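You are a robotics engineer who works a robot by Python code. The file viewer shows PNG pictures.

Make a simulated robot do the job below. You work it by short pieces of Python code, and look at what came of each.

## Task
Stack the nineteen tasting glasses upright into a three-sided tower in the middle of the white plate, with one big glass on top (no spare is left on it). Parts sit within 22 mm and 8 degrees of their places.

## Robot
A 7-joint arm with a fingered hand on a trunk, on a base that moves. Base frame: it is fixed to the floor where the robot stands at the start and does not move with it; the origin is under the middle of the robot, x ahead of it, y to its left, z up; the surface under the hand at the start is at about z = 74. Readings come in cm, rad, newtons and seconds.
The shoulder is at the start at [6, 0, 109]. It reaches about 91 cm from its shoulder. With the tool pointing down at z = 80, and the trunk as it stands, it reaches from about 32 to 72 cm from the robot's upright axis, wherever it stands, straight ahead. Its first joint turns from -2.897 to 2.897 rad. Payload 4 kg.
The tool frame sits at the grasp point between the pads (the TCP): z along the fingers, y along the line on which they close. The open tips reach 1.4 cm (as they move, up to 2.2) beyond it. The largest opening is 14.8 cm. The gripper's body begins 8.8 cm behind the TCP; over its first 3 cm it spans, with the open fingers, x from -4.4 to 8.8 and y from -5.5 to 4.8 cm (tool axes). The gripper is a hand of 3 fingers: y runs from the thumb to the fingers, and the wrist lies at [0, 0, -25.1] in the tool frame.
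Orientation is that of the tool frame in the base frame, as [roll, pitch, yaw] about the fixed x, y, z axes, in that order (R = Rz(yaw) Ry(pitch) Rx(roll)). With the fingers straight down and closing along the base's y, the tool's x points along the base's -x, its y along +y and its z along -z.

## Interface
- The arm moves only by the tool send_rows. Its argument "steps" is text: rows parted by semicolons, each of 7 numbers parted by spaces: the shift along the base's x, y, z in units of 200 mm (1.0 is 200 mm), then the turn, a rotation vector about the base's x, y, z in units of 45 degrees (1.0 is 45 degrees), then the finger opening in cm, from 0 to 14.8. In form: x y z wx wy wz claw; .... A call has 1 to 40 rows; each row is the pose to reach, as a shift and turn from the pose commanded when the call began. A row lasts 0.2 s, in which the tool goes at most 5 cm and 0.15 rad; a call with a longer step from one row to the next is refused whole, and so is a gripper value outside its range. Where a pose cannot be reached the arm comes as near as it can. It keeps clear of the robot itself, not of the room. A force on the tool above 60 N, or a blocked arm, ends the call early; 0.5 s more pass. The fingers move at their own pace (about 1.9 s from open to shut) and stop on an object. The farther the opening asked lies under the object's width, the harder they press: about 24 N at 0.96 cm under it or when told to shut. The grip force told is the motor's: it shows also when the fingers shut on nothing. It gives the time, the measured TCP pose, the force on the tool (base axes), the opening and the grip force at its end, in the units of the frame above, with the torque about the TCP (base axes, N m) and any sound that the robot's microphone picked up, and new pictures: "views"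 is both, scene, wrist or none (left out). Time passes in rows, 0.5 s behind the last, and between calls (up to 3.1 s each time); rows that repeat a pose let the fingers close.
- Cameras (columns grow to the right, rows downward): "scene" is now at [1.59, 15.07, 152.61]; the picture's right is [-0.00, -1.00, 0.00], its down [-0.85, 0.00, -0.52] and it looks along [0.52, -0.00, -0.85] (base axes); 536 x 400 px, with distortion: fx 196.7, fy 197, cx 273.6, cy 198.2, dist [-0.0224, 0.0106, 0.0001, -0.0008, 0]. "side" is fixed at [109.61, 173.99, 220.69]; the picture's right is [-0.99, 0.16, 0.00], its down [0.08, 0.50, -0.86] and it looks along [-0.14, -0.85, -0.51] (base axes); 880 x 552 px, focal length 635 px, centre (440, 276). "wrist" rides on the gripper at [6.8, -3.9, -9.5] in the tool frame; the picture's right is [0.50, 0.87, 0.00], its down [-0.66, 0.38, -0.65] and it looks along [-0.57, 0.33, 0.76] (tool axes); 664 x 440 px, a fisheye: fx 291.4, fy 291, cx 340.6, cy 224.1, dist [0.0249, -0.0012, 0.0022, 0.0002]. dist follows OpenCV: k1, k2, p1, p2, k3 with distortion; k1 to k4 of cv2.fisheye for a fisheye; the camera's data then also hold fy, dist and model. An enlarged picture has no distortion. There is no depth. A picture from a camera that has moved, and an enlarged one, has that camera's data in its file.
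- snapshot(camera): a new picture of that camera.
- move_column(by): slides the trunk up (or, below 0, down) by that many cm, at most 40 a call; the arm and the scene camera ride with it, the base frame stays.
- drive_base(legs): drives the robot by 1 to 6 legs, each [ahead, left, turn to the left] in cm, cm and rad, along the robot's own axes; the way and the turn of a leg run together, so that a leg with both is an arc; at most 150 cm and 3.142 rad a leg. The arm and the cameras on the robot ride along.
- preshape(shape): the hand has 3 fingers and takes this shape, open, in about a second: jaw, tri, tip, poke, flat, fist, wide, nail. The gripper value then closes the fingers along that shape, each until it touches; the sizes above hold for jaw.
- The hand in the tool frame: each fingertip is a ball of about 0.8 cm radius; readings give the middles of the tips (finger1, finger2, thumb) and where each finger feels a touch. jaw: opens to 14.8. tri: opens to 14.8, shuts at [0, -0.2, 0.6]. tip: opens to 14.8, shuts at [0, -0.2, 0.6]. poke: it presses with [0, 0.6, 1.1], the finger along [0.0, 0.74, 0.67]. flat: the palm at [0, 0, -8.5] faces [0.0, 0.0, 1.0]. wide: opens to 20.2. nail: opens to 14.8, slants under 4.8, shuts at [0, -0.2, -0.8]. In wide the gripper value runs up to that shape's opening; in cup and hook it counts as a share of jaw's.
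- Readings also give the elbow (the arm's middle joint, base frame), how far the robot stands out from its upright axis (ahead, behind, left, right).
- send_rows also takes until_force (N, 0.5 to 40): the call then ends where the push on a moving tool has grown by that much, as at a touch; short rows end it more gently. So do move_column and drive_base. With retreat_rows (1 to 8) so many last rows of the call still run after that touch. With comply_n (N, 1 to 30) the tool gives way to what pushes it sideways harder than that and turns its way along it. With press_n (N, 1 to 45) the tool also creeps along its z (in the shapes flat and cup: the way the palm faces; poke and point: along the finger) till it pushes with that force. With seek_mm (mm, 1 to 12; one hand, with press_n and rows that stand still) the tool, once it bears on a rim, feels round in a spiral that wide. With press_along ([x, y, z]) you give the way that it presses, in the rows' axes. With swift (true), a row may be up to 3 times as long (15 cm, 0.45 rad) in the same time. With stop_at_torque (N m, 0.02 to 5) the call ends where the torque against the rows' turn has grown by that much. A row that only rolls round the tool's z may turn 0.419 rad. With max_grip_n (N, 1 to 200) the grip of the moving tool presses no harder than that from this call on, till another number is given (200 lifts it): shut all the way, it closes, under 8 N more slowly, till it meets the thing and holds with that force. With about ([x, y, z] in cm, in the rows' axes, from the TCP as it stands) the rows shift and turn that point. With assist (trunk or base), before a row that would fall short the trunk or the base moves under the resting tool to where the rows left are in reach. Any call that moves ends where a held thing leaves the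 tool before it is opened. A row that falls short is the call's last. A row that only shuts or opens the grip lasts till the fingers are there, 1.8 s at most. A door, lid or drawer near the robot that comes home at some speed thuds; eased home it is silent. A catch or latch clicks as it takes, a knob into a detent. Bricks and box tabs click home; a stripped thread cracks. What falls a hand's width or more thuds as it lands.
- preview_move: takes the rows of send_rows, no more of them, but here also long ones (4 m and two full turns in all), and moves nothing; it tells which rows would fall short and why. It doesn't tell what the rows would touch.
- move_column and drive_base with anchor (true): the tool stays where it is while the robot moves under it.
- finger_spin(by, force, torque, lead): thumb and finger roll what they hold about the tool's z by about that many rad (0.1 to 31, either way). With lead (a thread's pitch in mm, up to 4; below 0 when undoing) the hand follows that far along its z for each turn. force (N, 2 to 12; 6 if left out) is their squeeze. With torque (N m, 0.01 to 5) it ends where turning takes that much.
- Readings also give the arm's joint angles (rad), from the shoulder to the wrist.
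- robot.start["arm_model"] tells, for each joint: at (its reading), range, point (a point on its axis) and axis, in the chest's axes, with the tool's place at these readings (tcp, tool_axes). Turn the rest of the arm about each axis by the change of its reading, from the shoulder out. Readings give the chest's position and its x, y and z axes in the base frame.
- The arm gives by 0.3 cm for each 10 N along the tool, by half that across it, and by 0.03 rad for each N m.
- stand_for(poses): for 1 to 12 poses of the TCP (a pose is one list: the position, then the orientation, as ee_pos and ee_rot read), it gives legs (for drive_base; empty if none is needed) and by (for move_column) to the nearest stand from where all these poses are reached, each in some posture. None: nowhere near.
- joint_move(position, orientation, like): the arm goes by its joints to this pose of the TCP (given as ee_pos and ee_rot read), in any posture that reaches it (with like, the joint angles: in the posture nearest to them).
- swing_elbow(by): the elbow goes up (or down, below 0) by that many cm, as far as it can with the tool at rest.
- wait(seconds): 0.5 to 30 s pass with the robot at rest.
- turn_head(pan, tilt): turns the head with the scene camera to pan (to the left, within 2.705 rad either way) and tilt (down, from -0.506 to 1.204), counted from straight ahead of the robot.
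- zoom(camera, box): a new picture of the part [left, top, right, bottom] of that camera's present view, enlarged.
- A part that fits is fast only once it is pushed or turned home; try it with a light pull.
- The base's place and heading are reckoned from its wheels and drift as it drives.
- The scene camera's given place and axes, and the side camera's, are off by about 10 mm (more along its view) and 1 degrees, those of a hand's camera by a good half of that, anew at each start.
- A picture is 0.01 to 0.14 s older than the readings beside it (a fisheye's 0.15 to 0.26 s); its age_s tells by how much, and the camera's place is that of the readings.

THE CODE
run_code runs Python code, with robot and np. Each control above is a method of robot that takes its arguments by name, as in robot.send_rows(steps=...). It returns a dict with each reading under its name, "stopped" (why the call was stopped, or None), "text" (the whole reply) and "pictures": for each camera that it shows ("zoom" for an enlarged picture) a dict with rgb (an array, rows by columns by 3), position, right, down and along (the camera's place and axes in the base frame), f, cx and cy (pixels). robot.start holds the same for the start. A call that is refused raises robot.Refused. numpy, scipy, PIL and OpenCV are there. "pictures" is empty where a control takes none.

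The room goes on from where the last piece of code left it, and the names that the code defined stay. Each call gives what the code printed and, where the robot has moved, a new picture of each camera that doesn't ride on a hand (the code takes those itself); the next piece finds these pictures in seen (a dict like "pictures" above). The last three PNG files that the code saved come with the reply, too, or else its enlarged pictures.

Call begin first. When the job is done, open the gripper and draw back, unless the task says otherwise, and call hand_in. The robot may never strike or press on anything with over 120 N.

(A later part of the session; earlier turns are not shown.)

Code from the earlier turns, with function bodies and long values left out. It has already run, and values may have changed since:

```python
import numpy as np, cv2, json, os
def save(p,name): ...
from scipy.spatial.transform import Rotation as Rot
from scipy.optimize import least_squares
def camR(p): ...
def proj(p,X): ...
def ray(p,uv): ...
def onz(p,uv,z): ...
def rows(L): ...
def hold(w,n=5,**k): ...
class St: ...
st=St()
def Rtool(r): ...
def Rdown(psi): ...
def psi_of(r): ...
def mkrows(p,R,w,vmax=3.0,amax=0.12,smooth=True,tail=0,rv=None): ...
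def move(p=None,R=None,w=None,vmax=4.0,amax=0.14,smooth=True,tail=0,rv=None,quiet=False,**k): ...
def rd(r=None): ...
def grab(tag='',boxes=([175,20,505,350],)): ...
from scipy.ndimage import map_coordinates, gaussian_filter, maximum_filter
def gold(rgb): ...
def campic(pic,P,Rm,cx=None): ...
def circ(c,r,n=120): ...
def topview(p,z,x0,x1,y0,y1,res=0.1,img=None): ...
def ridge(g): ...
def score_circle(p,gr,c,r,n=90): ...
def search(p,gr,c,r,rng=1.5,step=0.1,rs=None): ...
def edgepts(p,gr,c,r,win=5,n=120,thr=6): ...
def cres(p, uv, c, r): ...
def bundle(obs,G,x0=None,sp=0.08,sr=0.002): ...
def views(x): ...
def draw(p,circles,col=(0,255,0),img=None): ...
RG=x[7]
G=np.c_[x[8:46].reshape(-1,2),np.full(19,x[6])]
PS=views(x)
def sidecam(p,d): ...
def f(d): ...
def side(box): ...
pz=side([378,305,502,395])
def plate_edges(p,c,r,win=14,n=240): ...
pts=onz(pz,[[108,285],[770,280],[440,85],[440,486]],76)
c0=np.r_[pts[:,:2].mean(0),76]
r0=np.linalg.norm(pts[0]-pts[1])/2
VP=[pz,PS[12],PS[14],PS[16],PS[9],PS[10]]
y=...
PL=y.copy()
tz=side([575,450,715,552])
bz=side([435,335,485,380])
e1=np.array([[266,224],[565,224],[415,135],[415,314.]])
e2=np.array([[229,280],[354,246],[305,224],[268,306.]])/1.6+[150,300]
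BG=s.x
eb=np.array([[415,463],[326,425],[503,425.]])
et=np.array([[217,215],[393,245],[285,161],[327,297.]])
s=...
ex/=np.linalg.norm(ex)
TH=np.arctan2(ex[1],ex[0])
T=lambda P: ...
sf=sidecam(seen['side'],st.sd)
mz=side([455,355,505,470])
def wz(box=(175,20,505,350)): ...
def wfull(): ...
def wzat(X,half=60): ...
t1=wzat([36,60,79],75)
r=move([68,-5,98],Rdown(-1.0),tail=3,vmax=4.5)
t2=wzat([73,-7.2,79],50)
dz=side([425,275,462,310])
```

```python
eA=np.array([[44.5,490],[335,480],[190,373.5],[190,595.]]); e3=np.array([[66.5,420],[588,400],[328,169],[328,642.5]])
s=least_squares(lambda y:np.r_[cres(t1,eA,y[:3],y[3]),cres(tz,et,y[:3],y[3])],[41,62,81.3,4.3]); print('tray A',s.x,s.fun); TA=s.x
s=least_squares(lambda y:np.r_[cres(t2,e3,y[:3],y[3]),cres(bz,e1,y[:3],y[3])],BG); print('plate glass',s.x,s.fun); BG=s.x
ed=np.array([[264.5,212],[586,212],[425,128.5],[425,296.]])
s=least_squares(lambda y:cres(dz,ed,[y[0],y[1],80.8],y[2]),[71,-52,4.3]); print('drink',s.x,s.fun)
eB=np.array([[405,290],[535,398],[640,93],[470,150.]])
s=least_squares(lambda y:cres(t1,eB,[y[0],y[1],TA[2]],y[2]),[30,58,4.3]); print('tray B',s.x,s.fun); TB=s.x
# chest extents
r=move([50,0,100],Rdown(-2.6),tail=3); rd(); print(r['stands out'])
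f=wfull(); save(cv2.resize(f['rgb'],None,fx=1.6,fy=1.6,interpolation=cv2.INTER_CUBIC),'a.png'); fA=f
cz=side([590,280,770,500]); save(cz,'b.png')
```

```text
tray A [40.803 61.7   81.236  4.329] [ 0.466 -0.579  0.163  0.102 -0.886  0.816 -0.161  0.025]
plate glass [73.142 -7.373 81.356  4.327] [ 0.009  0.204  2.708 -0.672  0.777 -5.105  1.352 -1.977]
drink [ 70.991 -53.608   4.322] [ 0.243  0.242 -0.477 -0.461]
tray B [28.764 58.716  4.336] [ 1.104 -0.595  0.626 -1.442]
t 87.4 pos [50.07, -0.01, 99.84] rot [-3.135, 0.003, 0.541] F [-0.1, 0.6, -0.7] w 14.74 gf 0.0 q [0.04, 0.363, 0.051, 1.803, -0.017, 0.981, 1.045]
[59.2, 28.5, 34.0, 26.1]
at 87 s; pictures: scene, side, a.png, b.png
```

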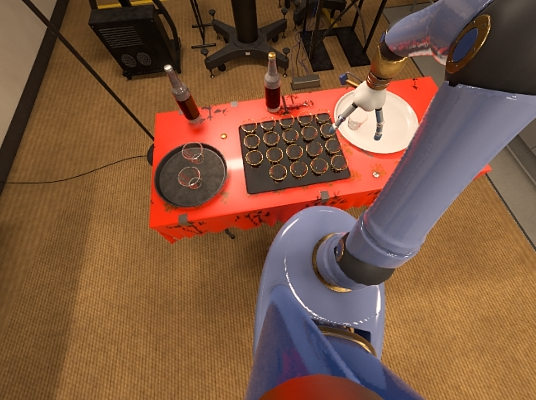

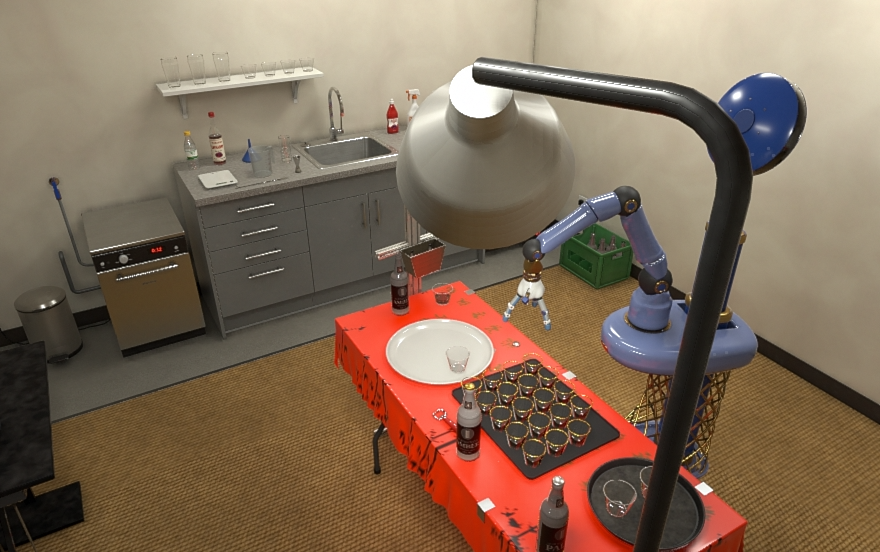

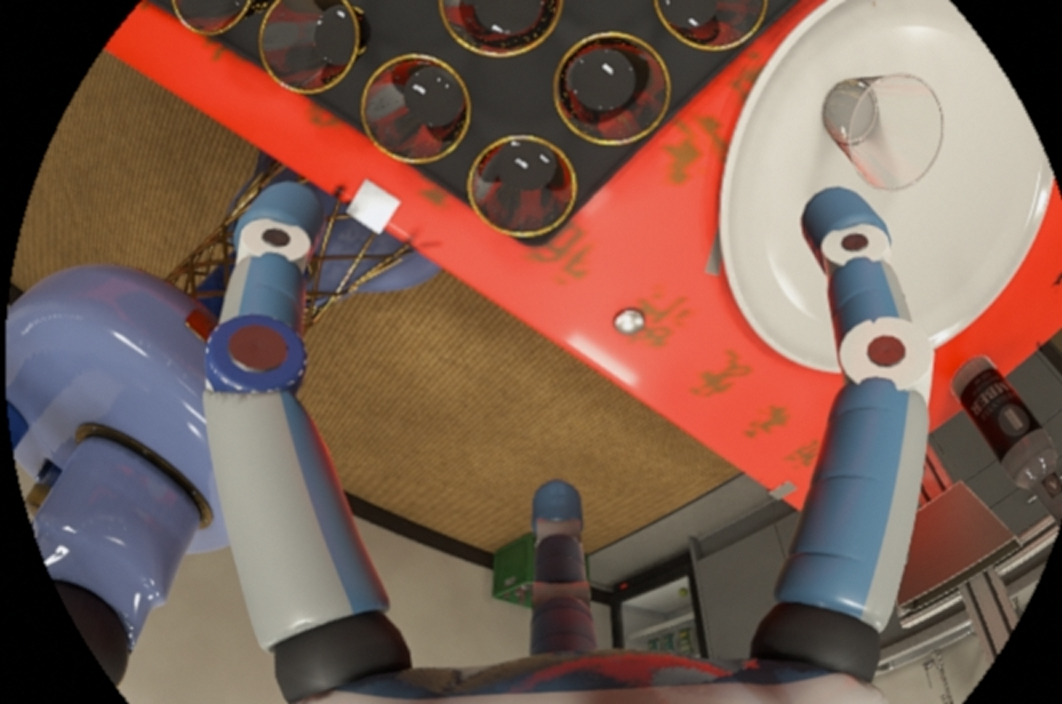

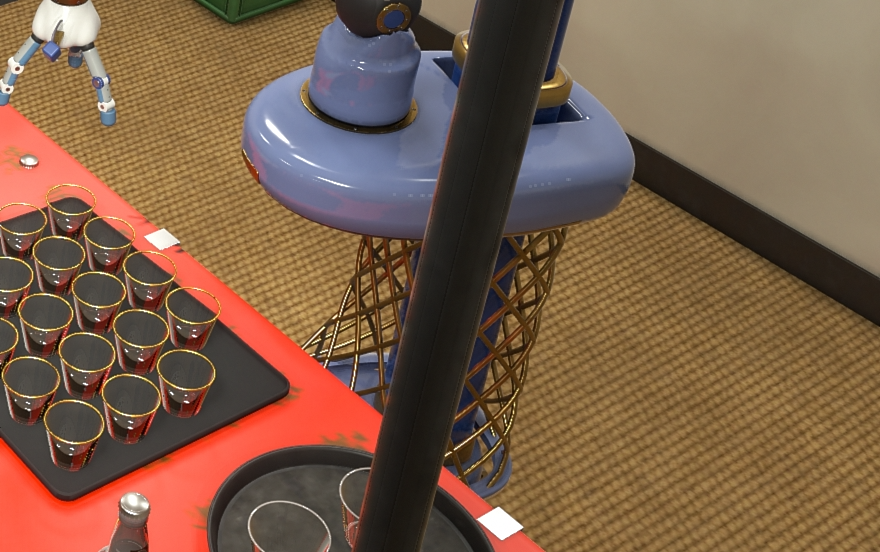

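```python
def ony(p,uv,y):
    d=ray(p,uv); o=np.array(p['position']); t=(y-o[1])/d[:,1]; return o+d*t[:,None]
def tri(obs):
    A=np.zeros((3,3));b=np.zeros(3)
    for p,uv in obs:
        d=ray(p,uv)[0]; M=np.eye(3)-np.outer(d,d); A+=M; b+=M@np.array(p['position'])
    return np.linalg.solve(A,b)
print('chest front, label',ony(cz,[[243,150],[252,172],[360,238],[350,290],[305,350]],0))
print('label tri',tri([(cz,[251,168]),(PS[6],[497,595])]))
print('base edge',onz(fA,np.array([[440,275],[400,290],[260,170]])/1.6,8))
r=move([42,-8,100],Rdown(-3.5),tail=3); rd()
f=wfull(); fB=f; save(cv2.resize(f['rgb'],None,fx=1.6,fy=1.6,interpolation=cv2.INTER_CUBIC),'a.png')
z=wz((180,60,520,400)); zB=z; save(z,'b.png')
lz=side([320,330,520,552]); save(lz,'c.png')
```

```text
chest front, label [[22.348  0.    86.448]
 [20.449  0.    82.342]
 [ 1.448  0.    67.78 ]
 [ 1.336  0.    57.647]
 [ 6.889  0.    46.265]]
label tri [22.587  3.722 86.126]
base edge [[  0.907 -30.419   8.   ]
 [-11.282 -28.571   8.   ]
 [-21.223  19.07    8.   ]]
t 90.1 pos [42.09, -8.0, 100.07] rot [-3.138, 0.002, -0.355] F [-0.1, 0.0, 0.1] w 14.74 gf 0.0 q [0.073, 0.18, -0.159, 2.07, 0.038, 0.895, 1.672]
at 90 s; pictures: scene, side, a.png, b.png, c.png
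```

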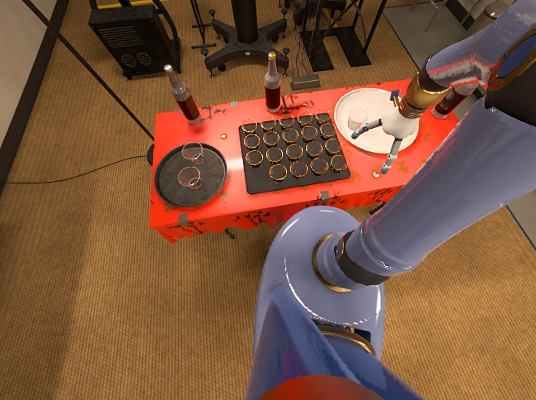

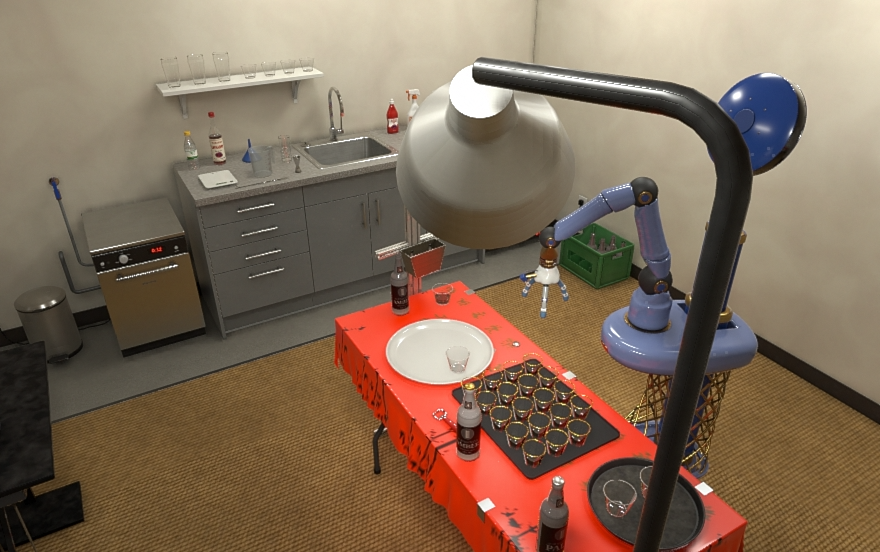

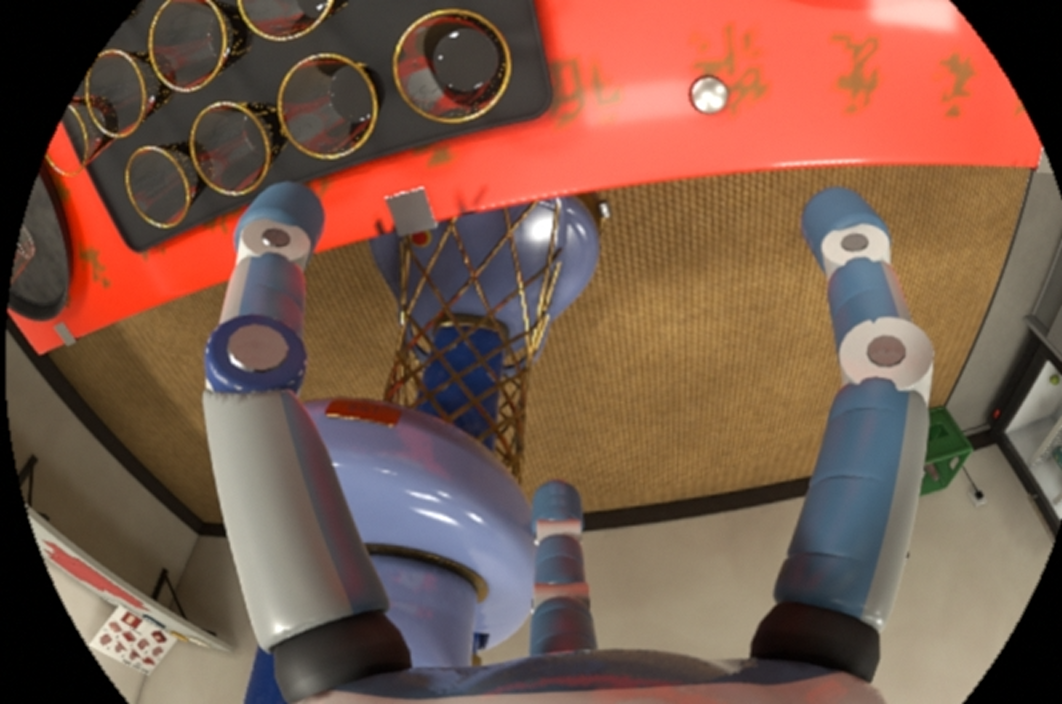

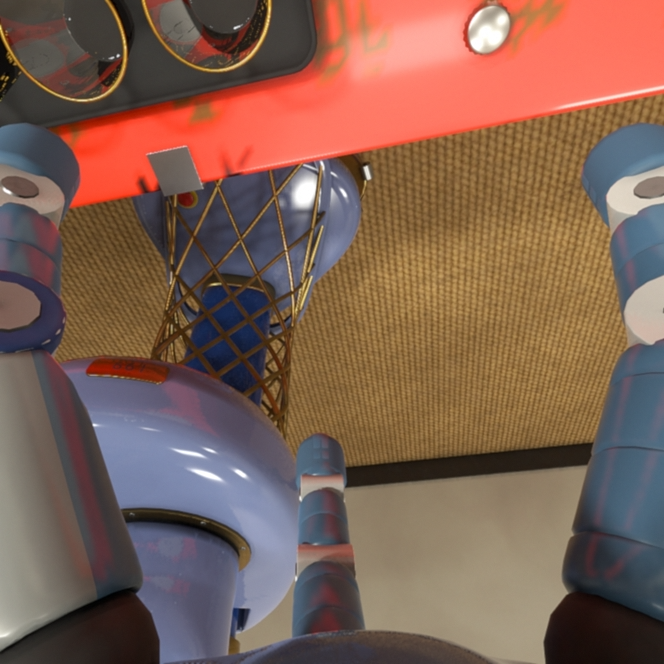

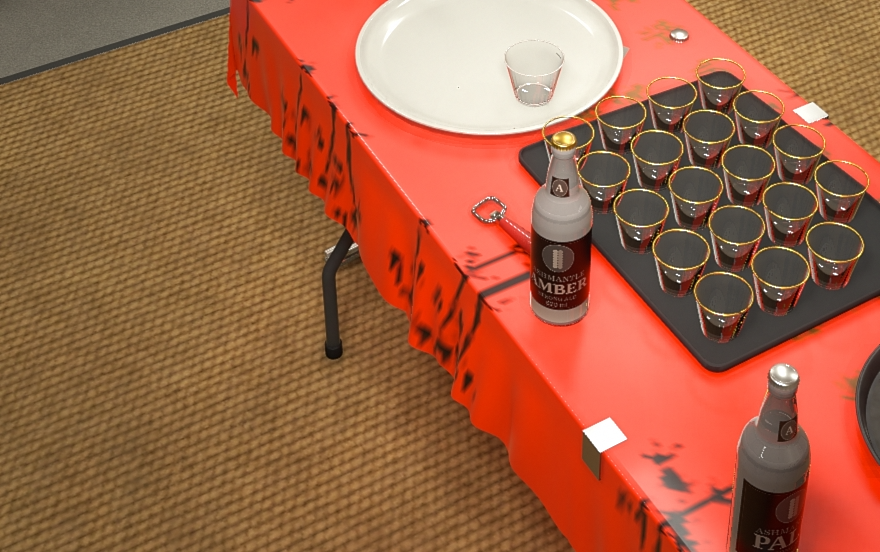

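```python
print('far foot',T(onz(lz,[[333,355]],0)))
r=move([44,0,102],Rdown(-1.5),tail=1); rd()
r=robot.drive_base(legs=[[0,0,TH],[0,-30,0]]); st.r=r; print(r['text'])
st.p=np.array(r['ee_pos']); st.R=Rtool(r)
r=robot.turn_head(pan=0,tilt=1.2); st.r=r
z=robot.zoom(camera='scene',box=[130,90,460,330])['pictures']['zoom']; save(z,'a.png')
```

```text
far foot [[ 86.324 -67.155]]
t 94.8 pos [43.95, 0.03, 101.86] rot [-3.139, 0.005, 1.643] F [-0.5, 0.0, 0.1] w 14.74 gf 0.1 q [0.105, 0.176, 0.12, 2.004, -0.031, 0.965, -0.042]
time: 98.3
ee_pos: [52.25, -12.74, 101.83]
ee_rot: [-3.139, 0.006, 2.024]
force: [-0.3, 0.4, -0.1]
wrist_torque: [-0.03, -0.01, -0.05]
width: 14.74
gripper_force: 0.1
shape: jaw
fingertips: [[7.13, 4.03, 0.57], [-7.13, 4.05, 0.55], [0.0, -8.25, 0.66]]
joint angles: [0.105, 0.176, 0.12, 2.004, -0.031, 0.965, -0.042]
elbow: [25.9, -23.88, 142.22]
trunk travel left (down, up): [-53.4, 5.6]
robot x, y, heading: [11.44, -29.26, 0.378]
stands out: [49.8, 32.1, 34.1, 29.7]
chest position: [11.41, -29.22, 109.93]
chest axes: [[0.9295, 0.3688, 0.0], [-0.3688, 0.9295, -0.0009], [-0.0003, 0.0008, 1.0]]
head pan, tilt: [0.199, 1.199]
at 99 s; pictures: scene, side, a.png
```

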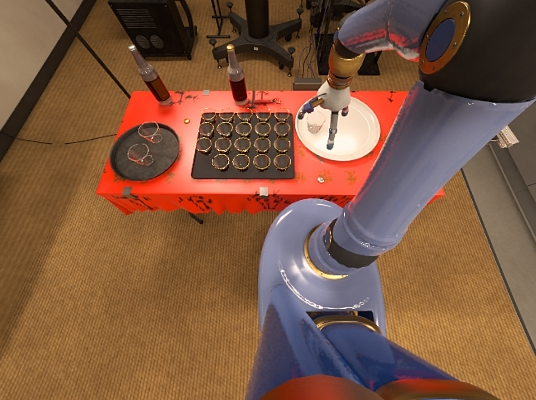

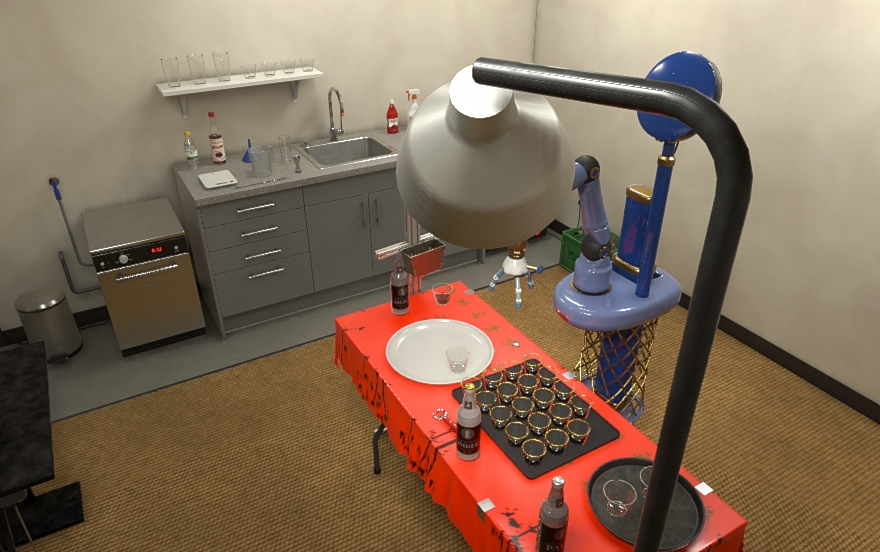

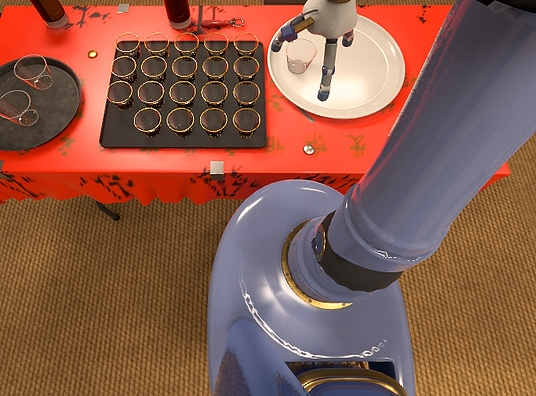

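```python
r=robot.drive_base(legs=[[11.5,1.5,0]]); st.r=r; print(r['stopped'],r['robot x, y, heading'],r['force'],r['chest position'])
def sync():
    r=st.r; st.p=np.array(r['ee_pos']); st.R=Rtool(r)
sync()
def W(n,t,z): return np.array([n*np.cos(TH)-t*np.sin(TH),n*np.sin(TH)+t*np.cos(TH),z])
r=move(W(55,-12,96),Rdown(-0.6),tail=3); rd()
p=wz(); save(draw(p,[(g,RG) for g in G]),'a.png')
cz=side([540,260,700,440]); save(cz,'b.png')
```

```text
None [21.72, -23.33, 0.379] [0.7, 0.5, -1.0] [21.62, -23.44, 109.96]
t 103.1 pos [55.42, 8.3, 95.88] rot [3.141, -0.003, 2.54] F [-0.2, -0.6, -0.8] w 14.74 gf 0.0 q [-0.168, 0.36, 0.304, 1.976, -0.141, 0.826, -0.04]
at 103 s; pictures: scene, side, a.png, b.png
```

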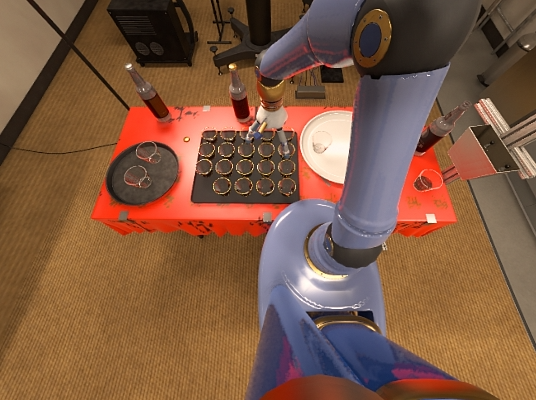

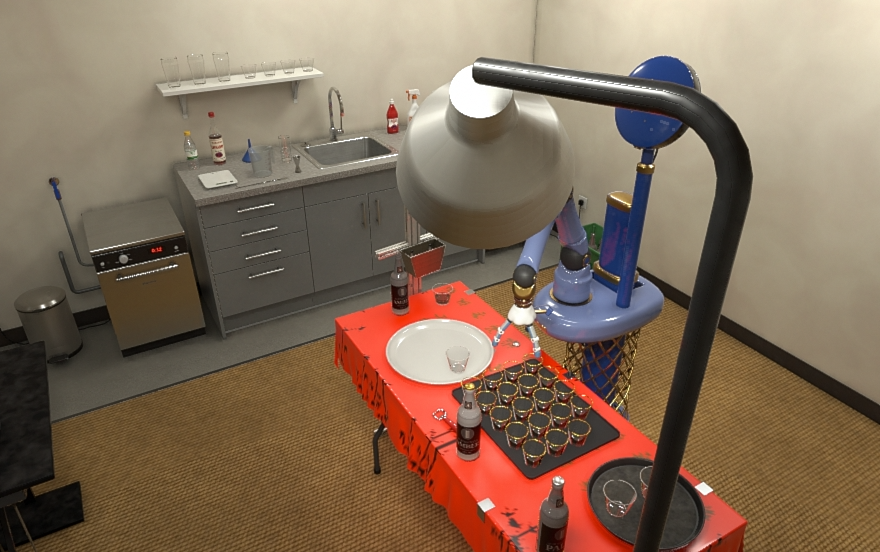

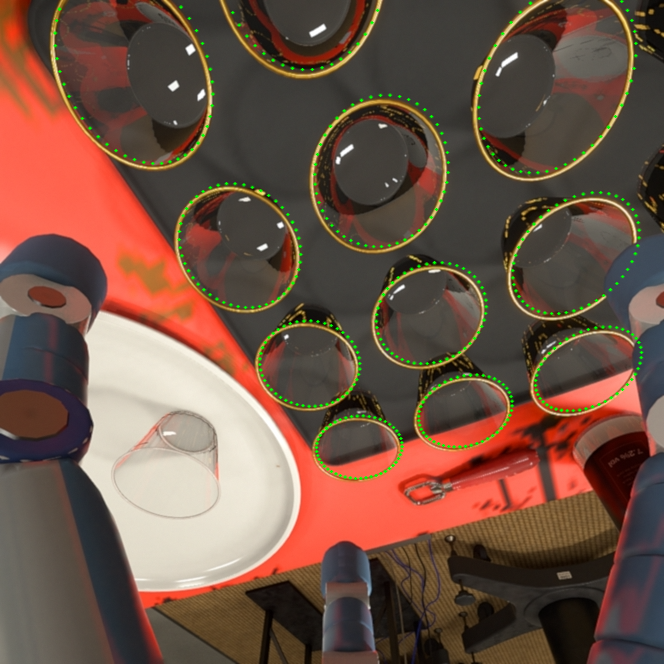

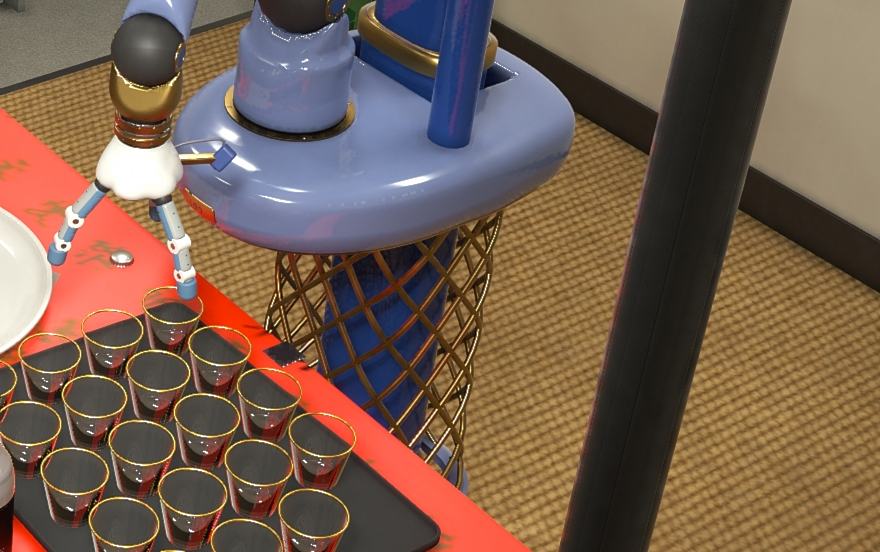

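```python
st.n=1
_move=move
def move(p=None,R=None,w=None,free=True,**k):
    r=_move(p,R,w,**k)
    if r['stopped']: st.n=1
    elif free and k.get('tail',0)>=1:
        st.n=min(st.n+1,10); a=1/st.n
        st.p=st.p+a*(np.array(r['ee_pos'])-st.p)
        st.R=Rot.from_rotvec(a*(Rtool(r)*st.R.inv()).as_rotvec())*st.R
    return r
def grip(w,n=2,**k):
    r=robot.send_rows(steps=rows([[0,0,0,0,0,0,w]]*n),**k); st.r=r; st.w=w; return r
r=move(W(60,-44,100),Rdown(-2.2),tail=2); rd()
ims=[];ims2=[];FS={}
for sh in ['tri','tip','nail','jaw']:
    r=robot.preshape(shape=sh); r=grip(7.0,4); print(sh,r['width'],r['fingertips'])
    z=wz((110,110,340,340)); FS[sh]=z; ims.append(cv2.resize(z['rgb'],(440,440)))
    u,v=proj(sf,st.p+[0,0,4])[0]; z=side([u-35,v-30,u+35,v+30]); FS[sh+'s']=z; ims2.append(cv2.resize(z['rgb'][:,164:716],(440,440)))
save(np.vstack([np.hstack(ims),np.hstack(ims2)]),'a.png')
```

```text
t 107.2 pos [71.58, -19.61, 99.9] rot [-3.14, -0.003, 0.943] F [0.3, 0.2, -1.1] w 14.74 gf 0.0 q [0.211, 0.375, -0.168, 1.791, 0.077, 0.981, 0.6]
tri 6.9 [[3.69, 2.07, 0.58], [-3.69, 2.1, 0.54], [0.03, -4.33, 0.58]]
tip 6.98 [[3.65, 2.13, 0.67], [-3.66, 2.13, 0.61], [0.05, -4.33, 0.59]]
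nail 7.01 [[3.71, 2.19, 0.5], [-3.65, 2.25, 0.44], [0.02, -4.26, 0.48]]
jaw 6.89 [[3.71, 2.13, 0.63], [-3.73, 2.01, 0.6], [-0.04, -4.26, 0.61]]
at 121 s; pictures: scene, side, a.png
```

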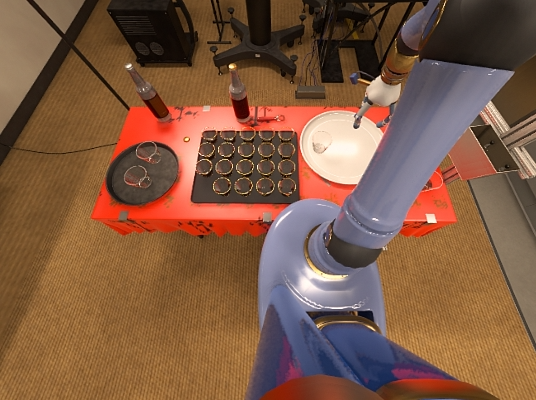

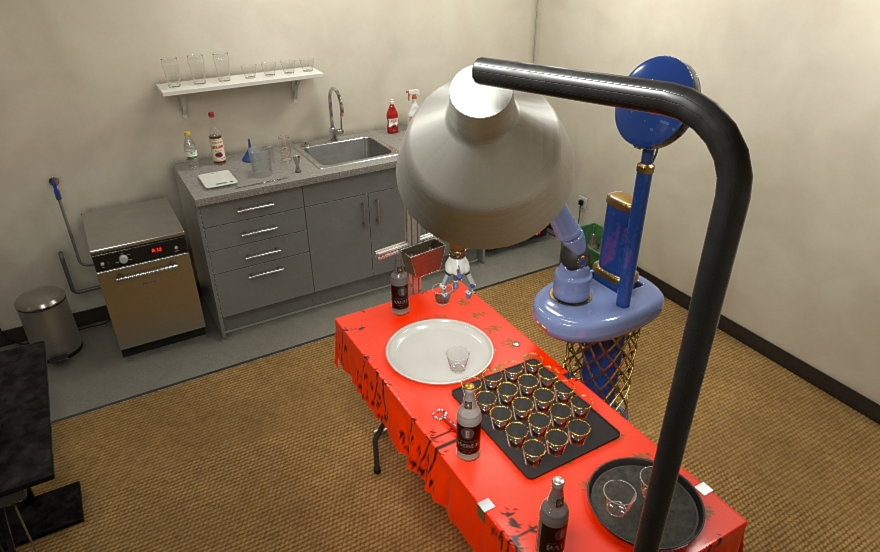

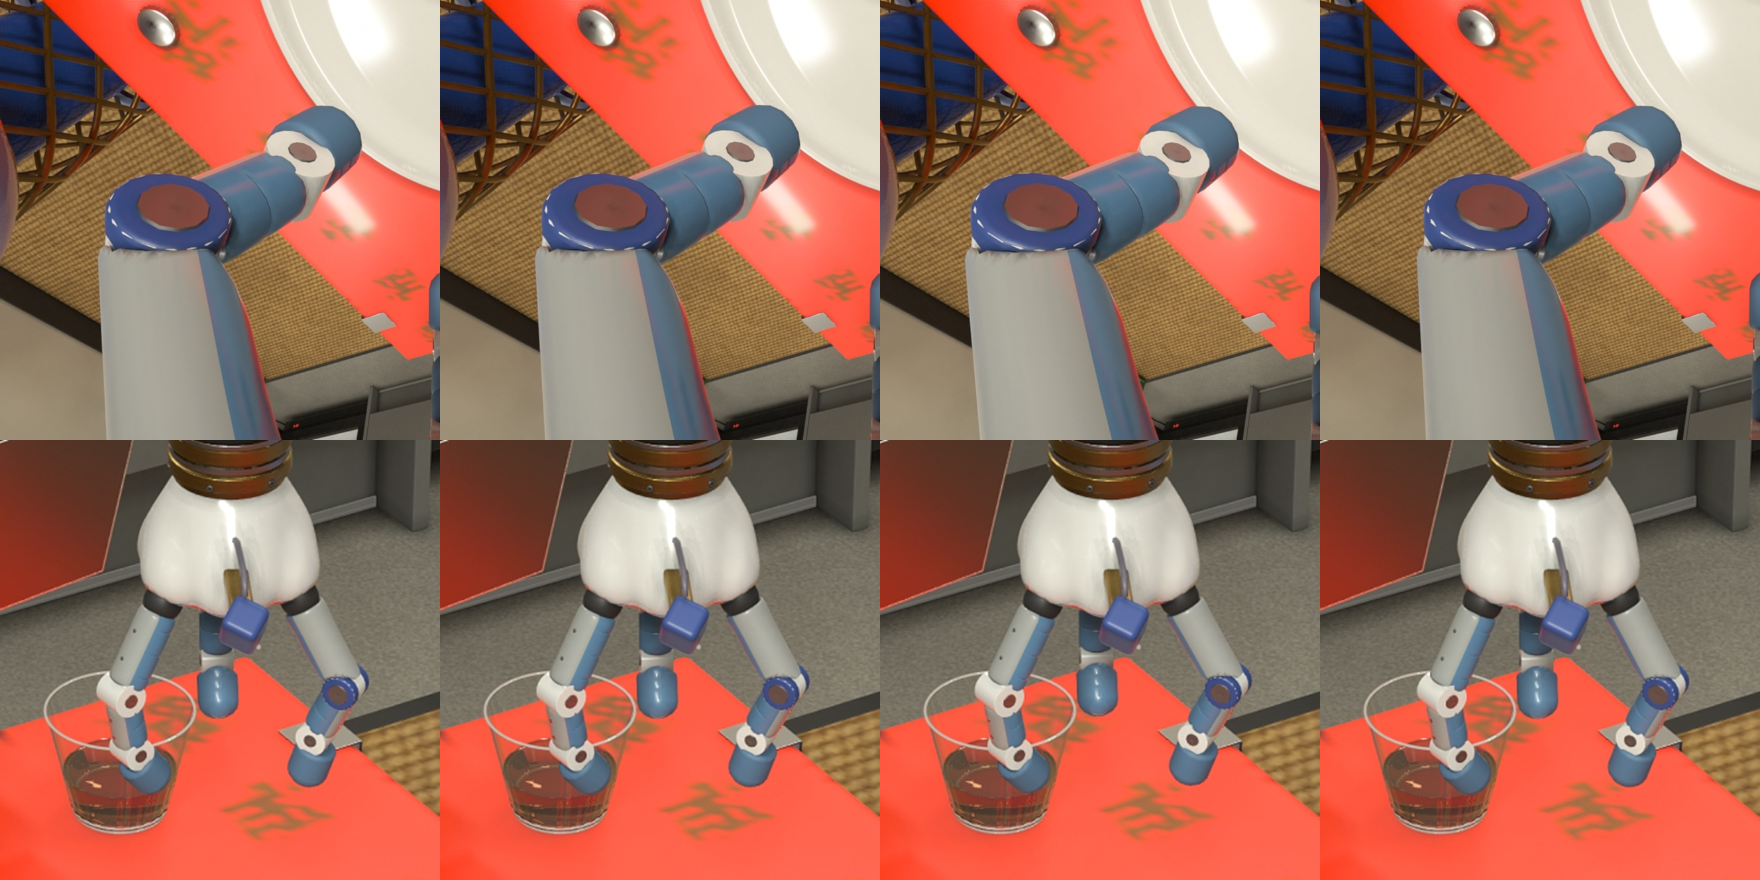

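```python
Rm=st.R.as_matrix(); z=FS['jaw']
def tool(X): return (np.atleast_2d(X)-st.p)@Rm
for nm,uv,hw in [('dip',[303,152],0.75),('pip',[175,206],0.9)]:
    d=ray(z,np.array(uv)*664/440)[0]@Rm; o=tool(z['position'])[0]
    for h in (hw-0.15,hw,hw+0.15):
        t=(h-o[0])/d[0]; print(nm,h,o+t*d)
zs=FS['jaws']
for nm,uv,uv2 in [('dip',[303,152],[310,301]),('pip',[175,206],[340,252])]:
    print(nm,tool(tri([(z,np.array(uv)*664/440),(zs,np.array(uv2)*552/440+[164,0])])))
im=z['rgb'].copy()
cT=st.p+Rm@np.array([0,-4.3,0.6])
u=np.random.RandomState(0).randn(3000,3); u/=np.linalg.norm(u,axis=1)[:,None]
h=cv2.convexHull((proj(z,cT+0.8*u)*8).astype(np.int32)); cv2.polylines(im,[h],True,(0,255,0),1,cv2.LINE_AA,3)
save(im,'a.png')
z2=wz((300,230,400,330)); im=z2['rgb'].copy(); cT=st.p+Rm@np.array([-3.72,2.13,0.6])
h=cv2.convexHull((proj(z2,cT+0.8*u)*8).astype(np.int32)); cv2.polylines(im,[h],True,(0,255,0),1,cv2.LINE_AA,3); save(im,'b.png')
```

```text
dip 0.6 [ 0.6   -4.917 -1.162]
dip 0.75 [ 0.75  -4.911 -1.37 ]
dip 0.9 [ 0.9   -4.905 -1.579]
pip 0.75 [ 0.75  -6.399 -4.373]
pip 0.9 [ 0.9   -6.357 -4.509]
pip 1.05 [ 1.05  -6.315 -4.645]
dip [[ 0.292 -4.969 -0.821]]
pip [[ 0.29  -6.529 -4.017]]
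at 121 s; pictures: a.png, b.png
```

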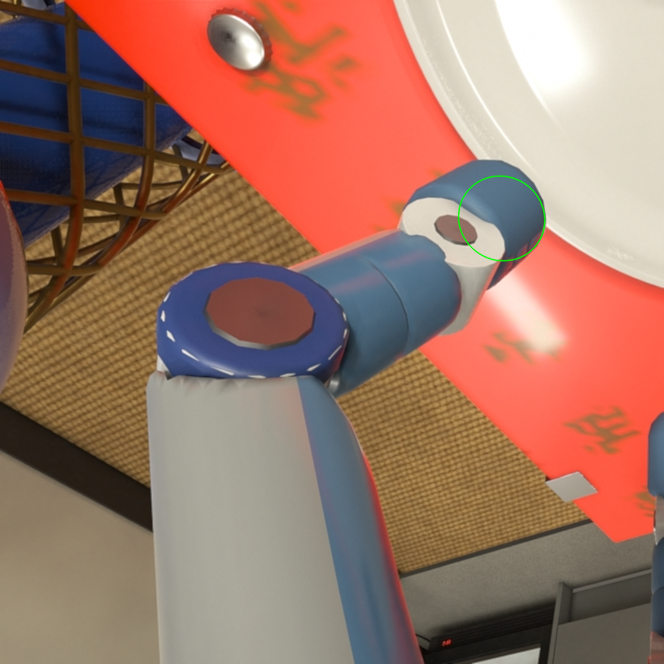

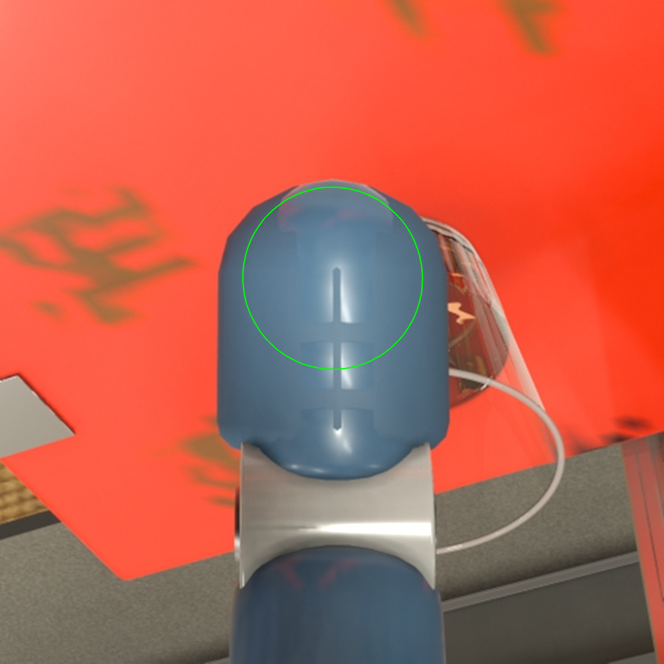

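```python
def wz(box=(175,20,505,350)):
    r=st.r; z=robot.zoom(camera='wrist',box=[int(b) for b in box])['pictures']['zoom']
    Rm=(Rot.from_rotvec(0.6*(Rtool(r)*st.R.inv()).as_rotvec())*st.R).as_matrix(); P=0.45*np.array(r['ee_pos'])+0.55*st.p
    q=campic(z,P,Rm); q['P']=P; q['Rm']=Rm; return q
def locate(p,c,r=None,rng=0.8,fixz=True,minpts=45,gr=None):
    r=r or RG
    if gr is None:
        if 'gr' not in p: p['gr']=ridge(gold(p['rgb']))
        gr=p['gr']
    s_,cc,_=search(p,gr,c,r,rng=rng,step=0.08 if rng<=1 else 0.12)
    if s_<3: return None
    cc=np.array(cc,float)
    for win in (6,4):
        e=edgepts(p,gr,cc,r,win=win)
        if len(e)<minpts: return None
        if fixz:
            s=least_squares(lambda y:cres(p,e,[y[0],y[1],cc[2]],r),cc[:2],loss='cauchy',f_scale=0.7); cc[:2]=s.x
        else:
            s=least_squares(lambda y:cres(p,e,y,r),cc,loss='cauchy',f_scale=0.7); cc=s.x
    n=int((np.abs(s.fun)<1.2).sum())
    if n<minpts: return None
    return cc,n
def rigid(A,B):
    a=A[:,:2].mean(0);b=B[:,:2].mean(0); H=(A[:,:2]-a).T@(B[:,:2]-b); th=np.arctan2(H[0,1]-H[1,0],H[0,0]+H[1,1])
    R2=np.array([[np.cos(th),-np.sin(th)],[np.sin(th),np.cos(th)]]); return th,R2,b-R2@a
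AA=[];BB=[];plv=[]
for n_,t_,a in [(66,-44,-1.2),(66,-36,-2.4),(62,-12,-1.2),(55,-12,-0.2),(55,2,-1.0),(55,-4,-2.6)]:
    r=move(W(n_,t_,95),Rdown(a),w=12,tail=2); p=wz()
    if t_<-30: plv.append(p); plv.append(wfull()); continue
    d=[]
    for g in G:
        o=locate(p,g,fixz=False,minpts=80)
        if o: 
            o2=locate(p,g); AA.append(g);BB.append(o2[0]); d.append(np.r_[o2[0][:2]-g[:2],o[0][2]-g[2]])
    print(len(d),np.mean(d,0),np.std(d,0))
th,R2,t2_=rigid(np.array(AA),np.array(BB)); print(th,t2_)
save(plv[0],'a.png'); save(cv2.resize(plv[1]['rgb'],None,fx=1.6,fy=1.6,interpolation=cv2.INTER_CUBIC),'b.png')
```

```text
6 [ 0.174 -0.278  0.027] [0.023 0.015 0.008]
10 [ 0.073 -0.299 -0.004] [0.011 0.027 0.043]
12 [ 0.082 -0.212  0.064] [0.042 0.053 0.026]
9 [ 0.119 -0.215  0.08 ] [0.031 0.027 0.024]
-0.0032373750798174125 [ 0.058 -0.062]
at 139 s; pictures: scene, side, a.png, b.png
```

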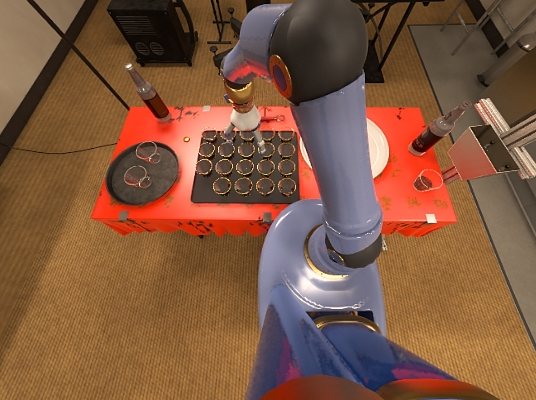

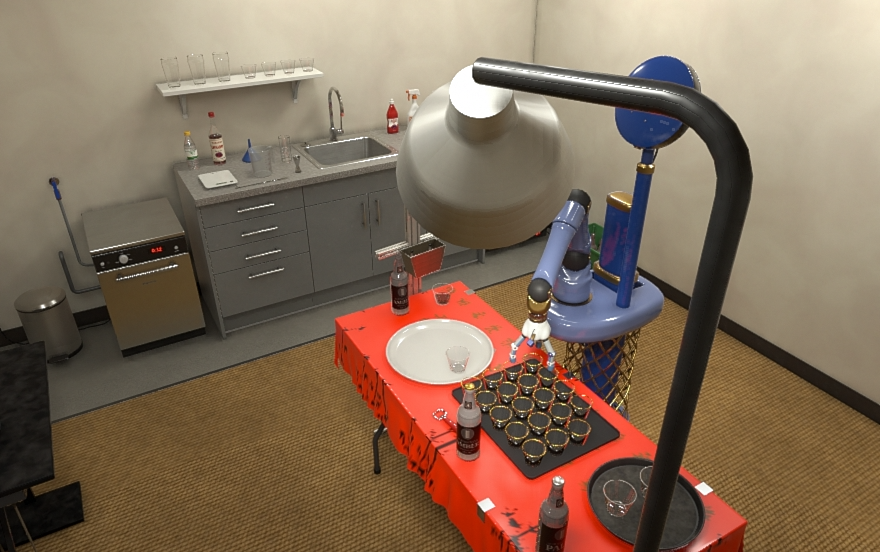

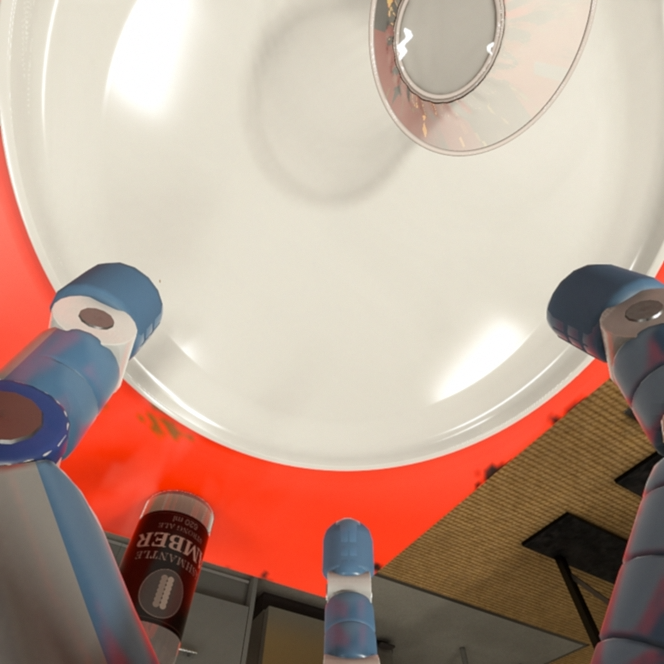

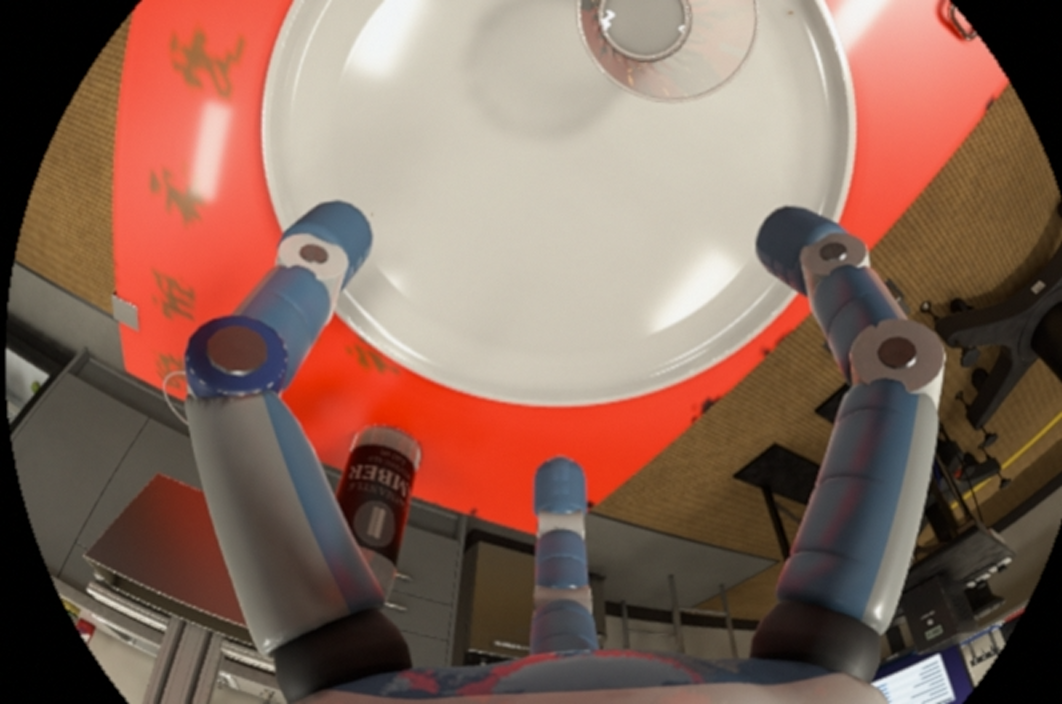

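```python
G0=G.copy(); PL0=PL.copy(); BG0=BG.copy()
st.tf=(0.0,np.eye(2),np.zeros(2))
def tfp(X,tf):
    X=np.array(X,float); X[...,:2]=X[...,:2]@tf[1].T+tf[2]; return X
# rotation from odometry-free fit: use plate + mat
y=PL.copy()
for it in range(3):
    E=[plate_edges(p,y[:3],y[3],win=8) for p in plv]
    s=least_squares(lambda y:np.concatenate([cres(p,e,[y[0],y[1],PL[2]],y[2]) for p,e in zip(plv,E) if len(e)>5]),[y[0],y[1],y[3]],loss='soft_l1'); y=np.r_[s.x[:2],PL[2],s.x[2]]
print([len(e) for e in E],y,np.sqrt(np.mean(s.fun**2)),'predicted',tfp(PL[:3],(th,R2,t2_)))
th,R2,t2_=rigid(np.array(AA+[PL[:3]]*20),np.array(BB+[y[:3]]*20)); st.tf=(th,R2,t2_); print(st.tf)
G=tfp(G0,st.tf); PL=np.r_[tfp(PL0[:3],st.tf),PL0[3]]; BG=np.r_[tfp(BG0[:3],st.tf),BG0[3]]; print(PL,BG)
def side(box):
    q=sidecam(robot.zoom(camera='side',box=[int(b) for b in box])['pictures']['zoom'],st.sd)
    q['position']=tfp(q['position'],st.tf); M=np.eye(3); M[:2,:2]=st.tf[1]
    for k in ('right','down','along'): q[k]=M@q[k]
    return q
tv,xs,ys=topview(plv[1],74.75,PL[0]-23,PL[0]+23,PL[1]-23,PL[1]+23,0.05)
tv=np.clip((tv.astype(float)-150)*3,0,255).astype(np.uint8)
for rr in (14,15,16,17,18):
    for a in np.arange(0,6.28,0.1): cv2.circle(tv,(int(460+rr*20*np.cos(a)),int(460+rr*20*np.sin(a))),1,(0,0,255),-1)
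save(tv,'a.png')
save(draw(plv[0],[(BG[:3],BG[3])]),'b.png')
```

```text
[95, 125, 111, 153] [ 78.368 -17.763  76.463  20.294] 0.7446012464499602 predicted [ 78.106 -17.634  76.463]
(np.float64(-0.0002306478641075283), array([[ 1.,  0.],
       [-0.,  1.]]), array([ 0.159, -0.301]))
[ 78.259 -17.638  76.463  20.316] [73.299 -7.69  81.356  4.327]
at 139 s; pictures: a.png, b.png
```

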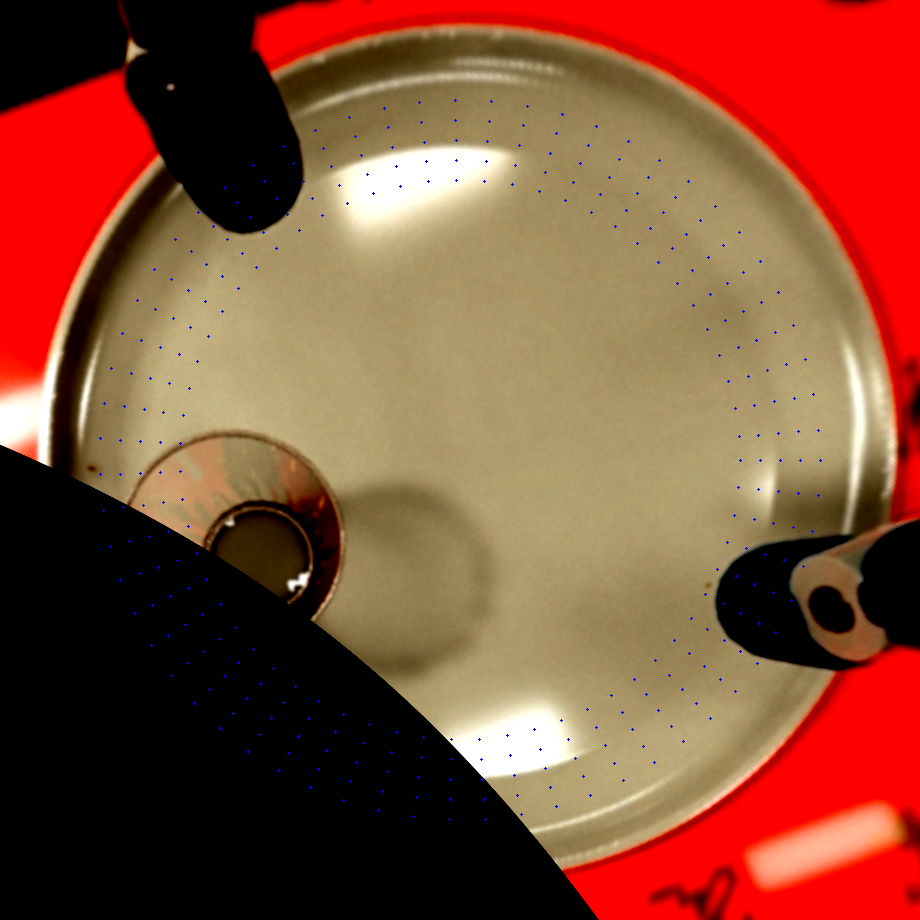

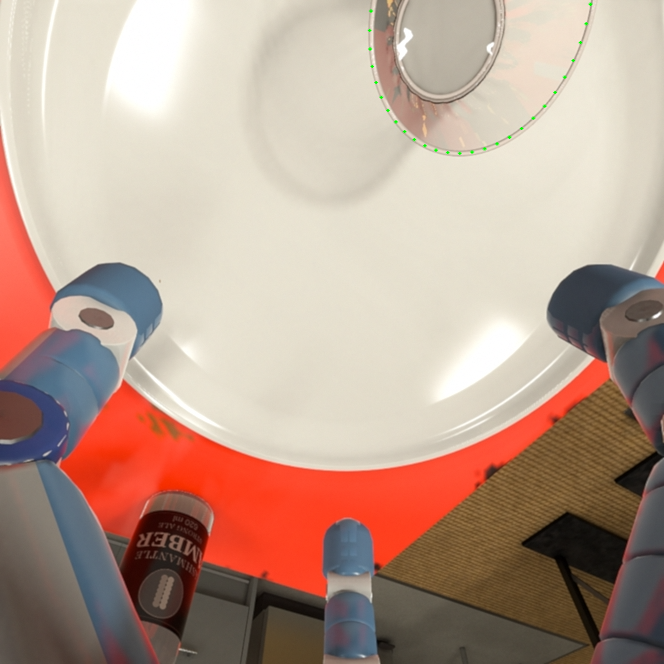

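```python
r=move([BG[0],BG[1],92],Rdown(-1.2),w=10.6,tail=2); rd()
r=move([BG[0],BG[1],84],tail=2); rd()
p=wz(); save(draw(p,[(BG[:3],BG[3])]),'a.png')
r=move([BG[0],BG[1],BG[2]-0.4],vmax=1.0,tail=2,until_force=4); rd()
r=grip(7.0,3,max_grip_n=6); print(r['text'])
p=wz(); save(draw(p,[(BG[:3],BG[3])]),'b.png')
```

```text
t 142.2 pos [73.32, -7.71, 92.05] rot [-3.138, -0.004, 1.943] F [0.2, -0.5, 0.9] w 10.58 gf 0.1 q [0.152, 0.588, 0.073, 1.716, -0.051, 0.843, -0.047]
t 143.5 pos [73.48, -7.69, 83.85] rot [-3.138, -0.002, 1.941] F [0.6, 0.5, 0.4] w 10.58 gf 0.0 q [0.141, 0.75, 0.061, 1.728, -0.063, 0.668, -0.038]
t 145.4 pos [73.33, -7.69, 80.88] rot [-3.138, -0.002, 1.941] F [0.4, -0.2, -0.1] w 10.58 gf 0.1 q [0.136, 0.81, 0.056, 1.731, -0.066, 0.604, -0.035]
time: 147.2
ee_pos: [73.33, -7.69, 80.88]
ee_rot: [-3.138, -0.002, 1.941]
force: [0.1, -0.4, 0.3]
mean force: [-0.12, -0.06, -0.1]
wrist_torque: [-0.01, 0.01, 0.0]
width: 7.8
gripper_force: 6.1
shape: jaw
fingertips: [[3.76, 2.15, 0.52], [-3.88, 2.22, 0.58], [0.01, -5.03, 0.6]]
touch: [[3.3, 1.77, 0.42], [-3.62, 1.87, 0.51], [0.01, -4.61, -0.27]]
joint angles: [0.136, 0.81, 0.056, 1.731, -0.066, 0.604, -0.035]
elbow: [53.04, -14.42, 130.55]
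joints allow a turn about the tool's z of: [3.84, -3.665]
trunk travel left (down, up): [-53.4, 5.6]
robot x, y, heading: [21.68, -23.35, 0.379]
stands out: [58.8, 35.2, 32.9, 30.7]
chest position: [21.61, -23.46, 110.0]
chest axes: [[0.9286, 0.3712, -0.0001], [-0.3712, 0.9286, 0.0], [0.0001, 0.0001, 1.0]]
head pan, tilt: [0.0, 1.199]
at 147 s; pictures: scene, side, a.png, b.png
```

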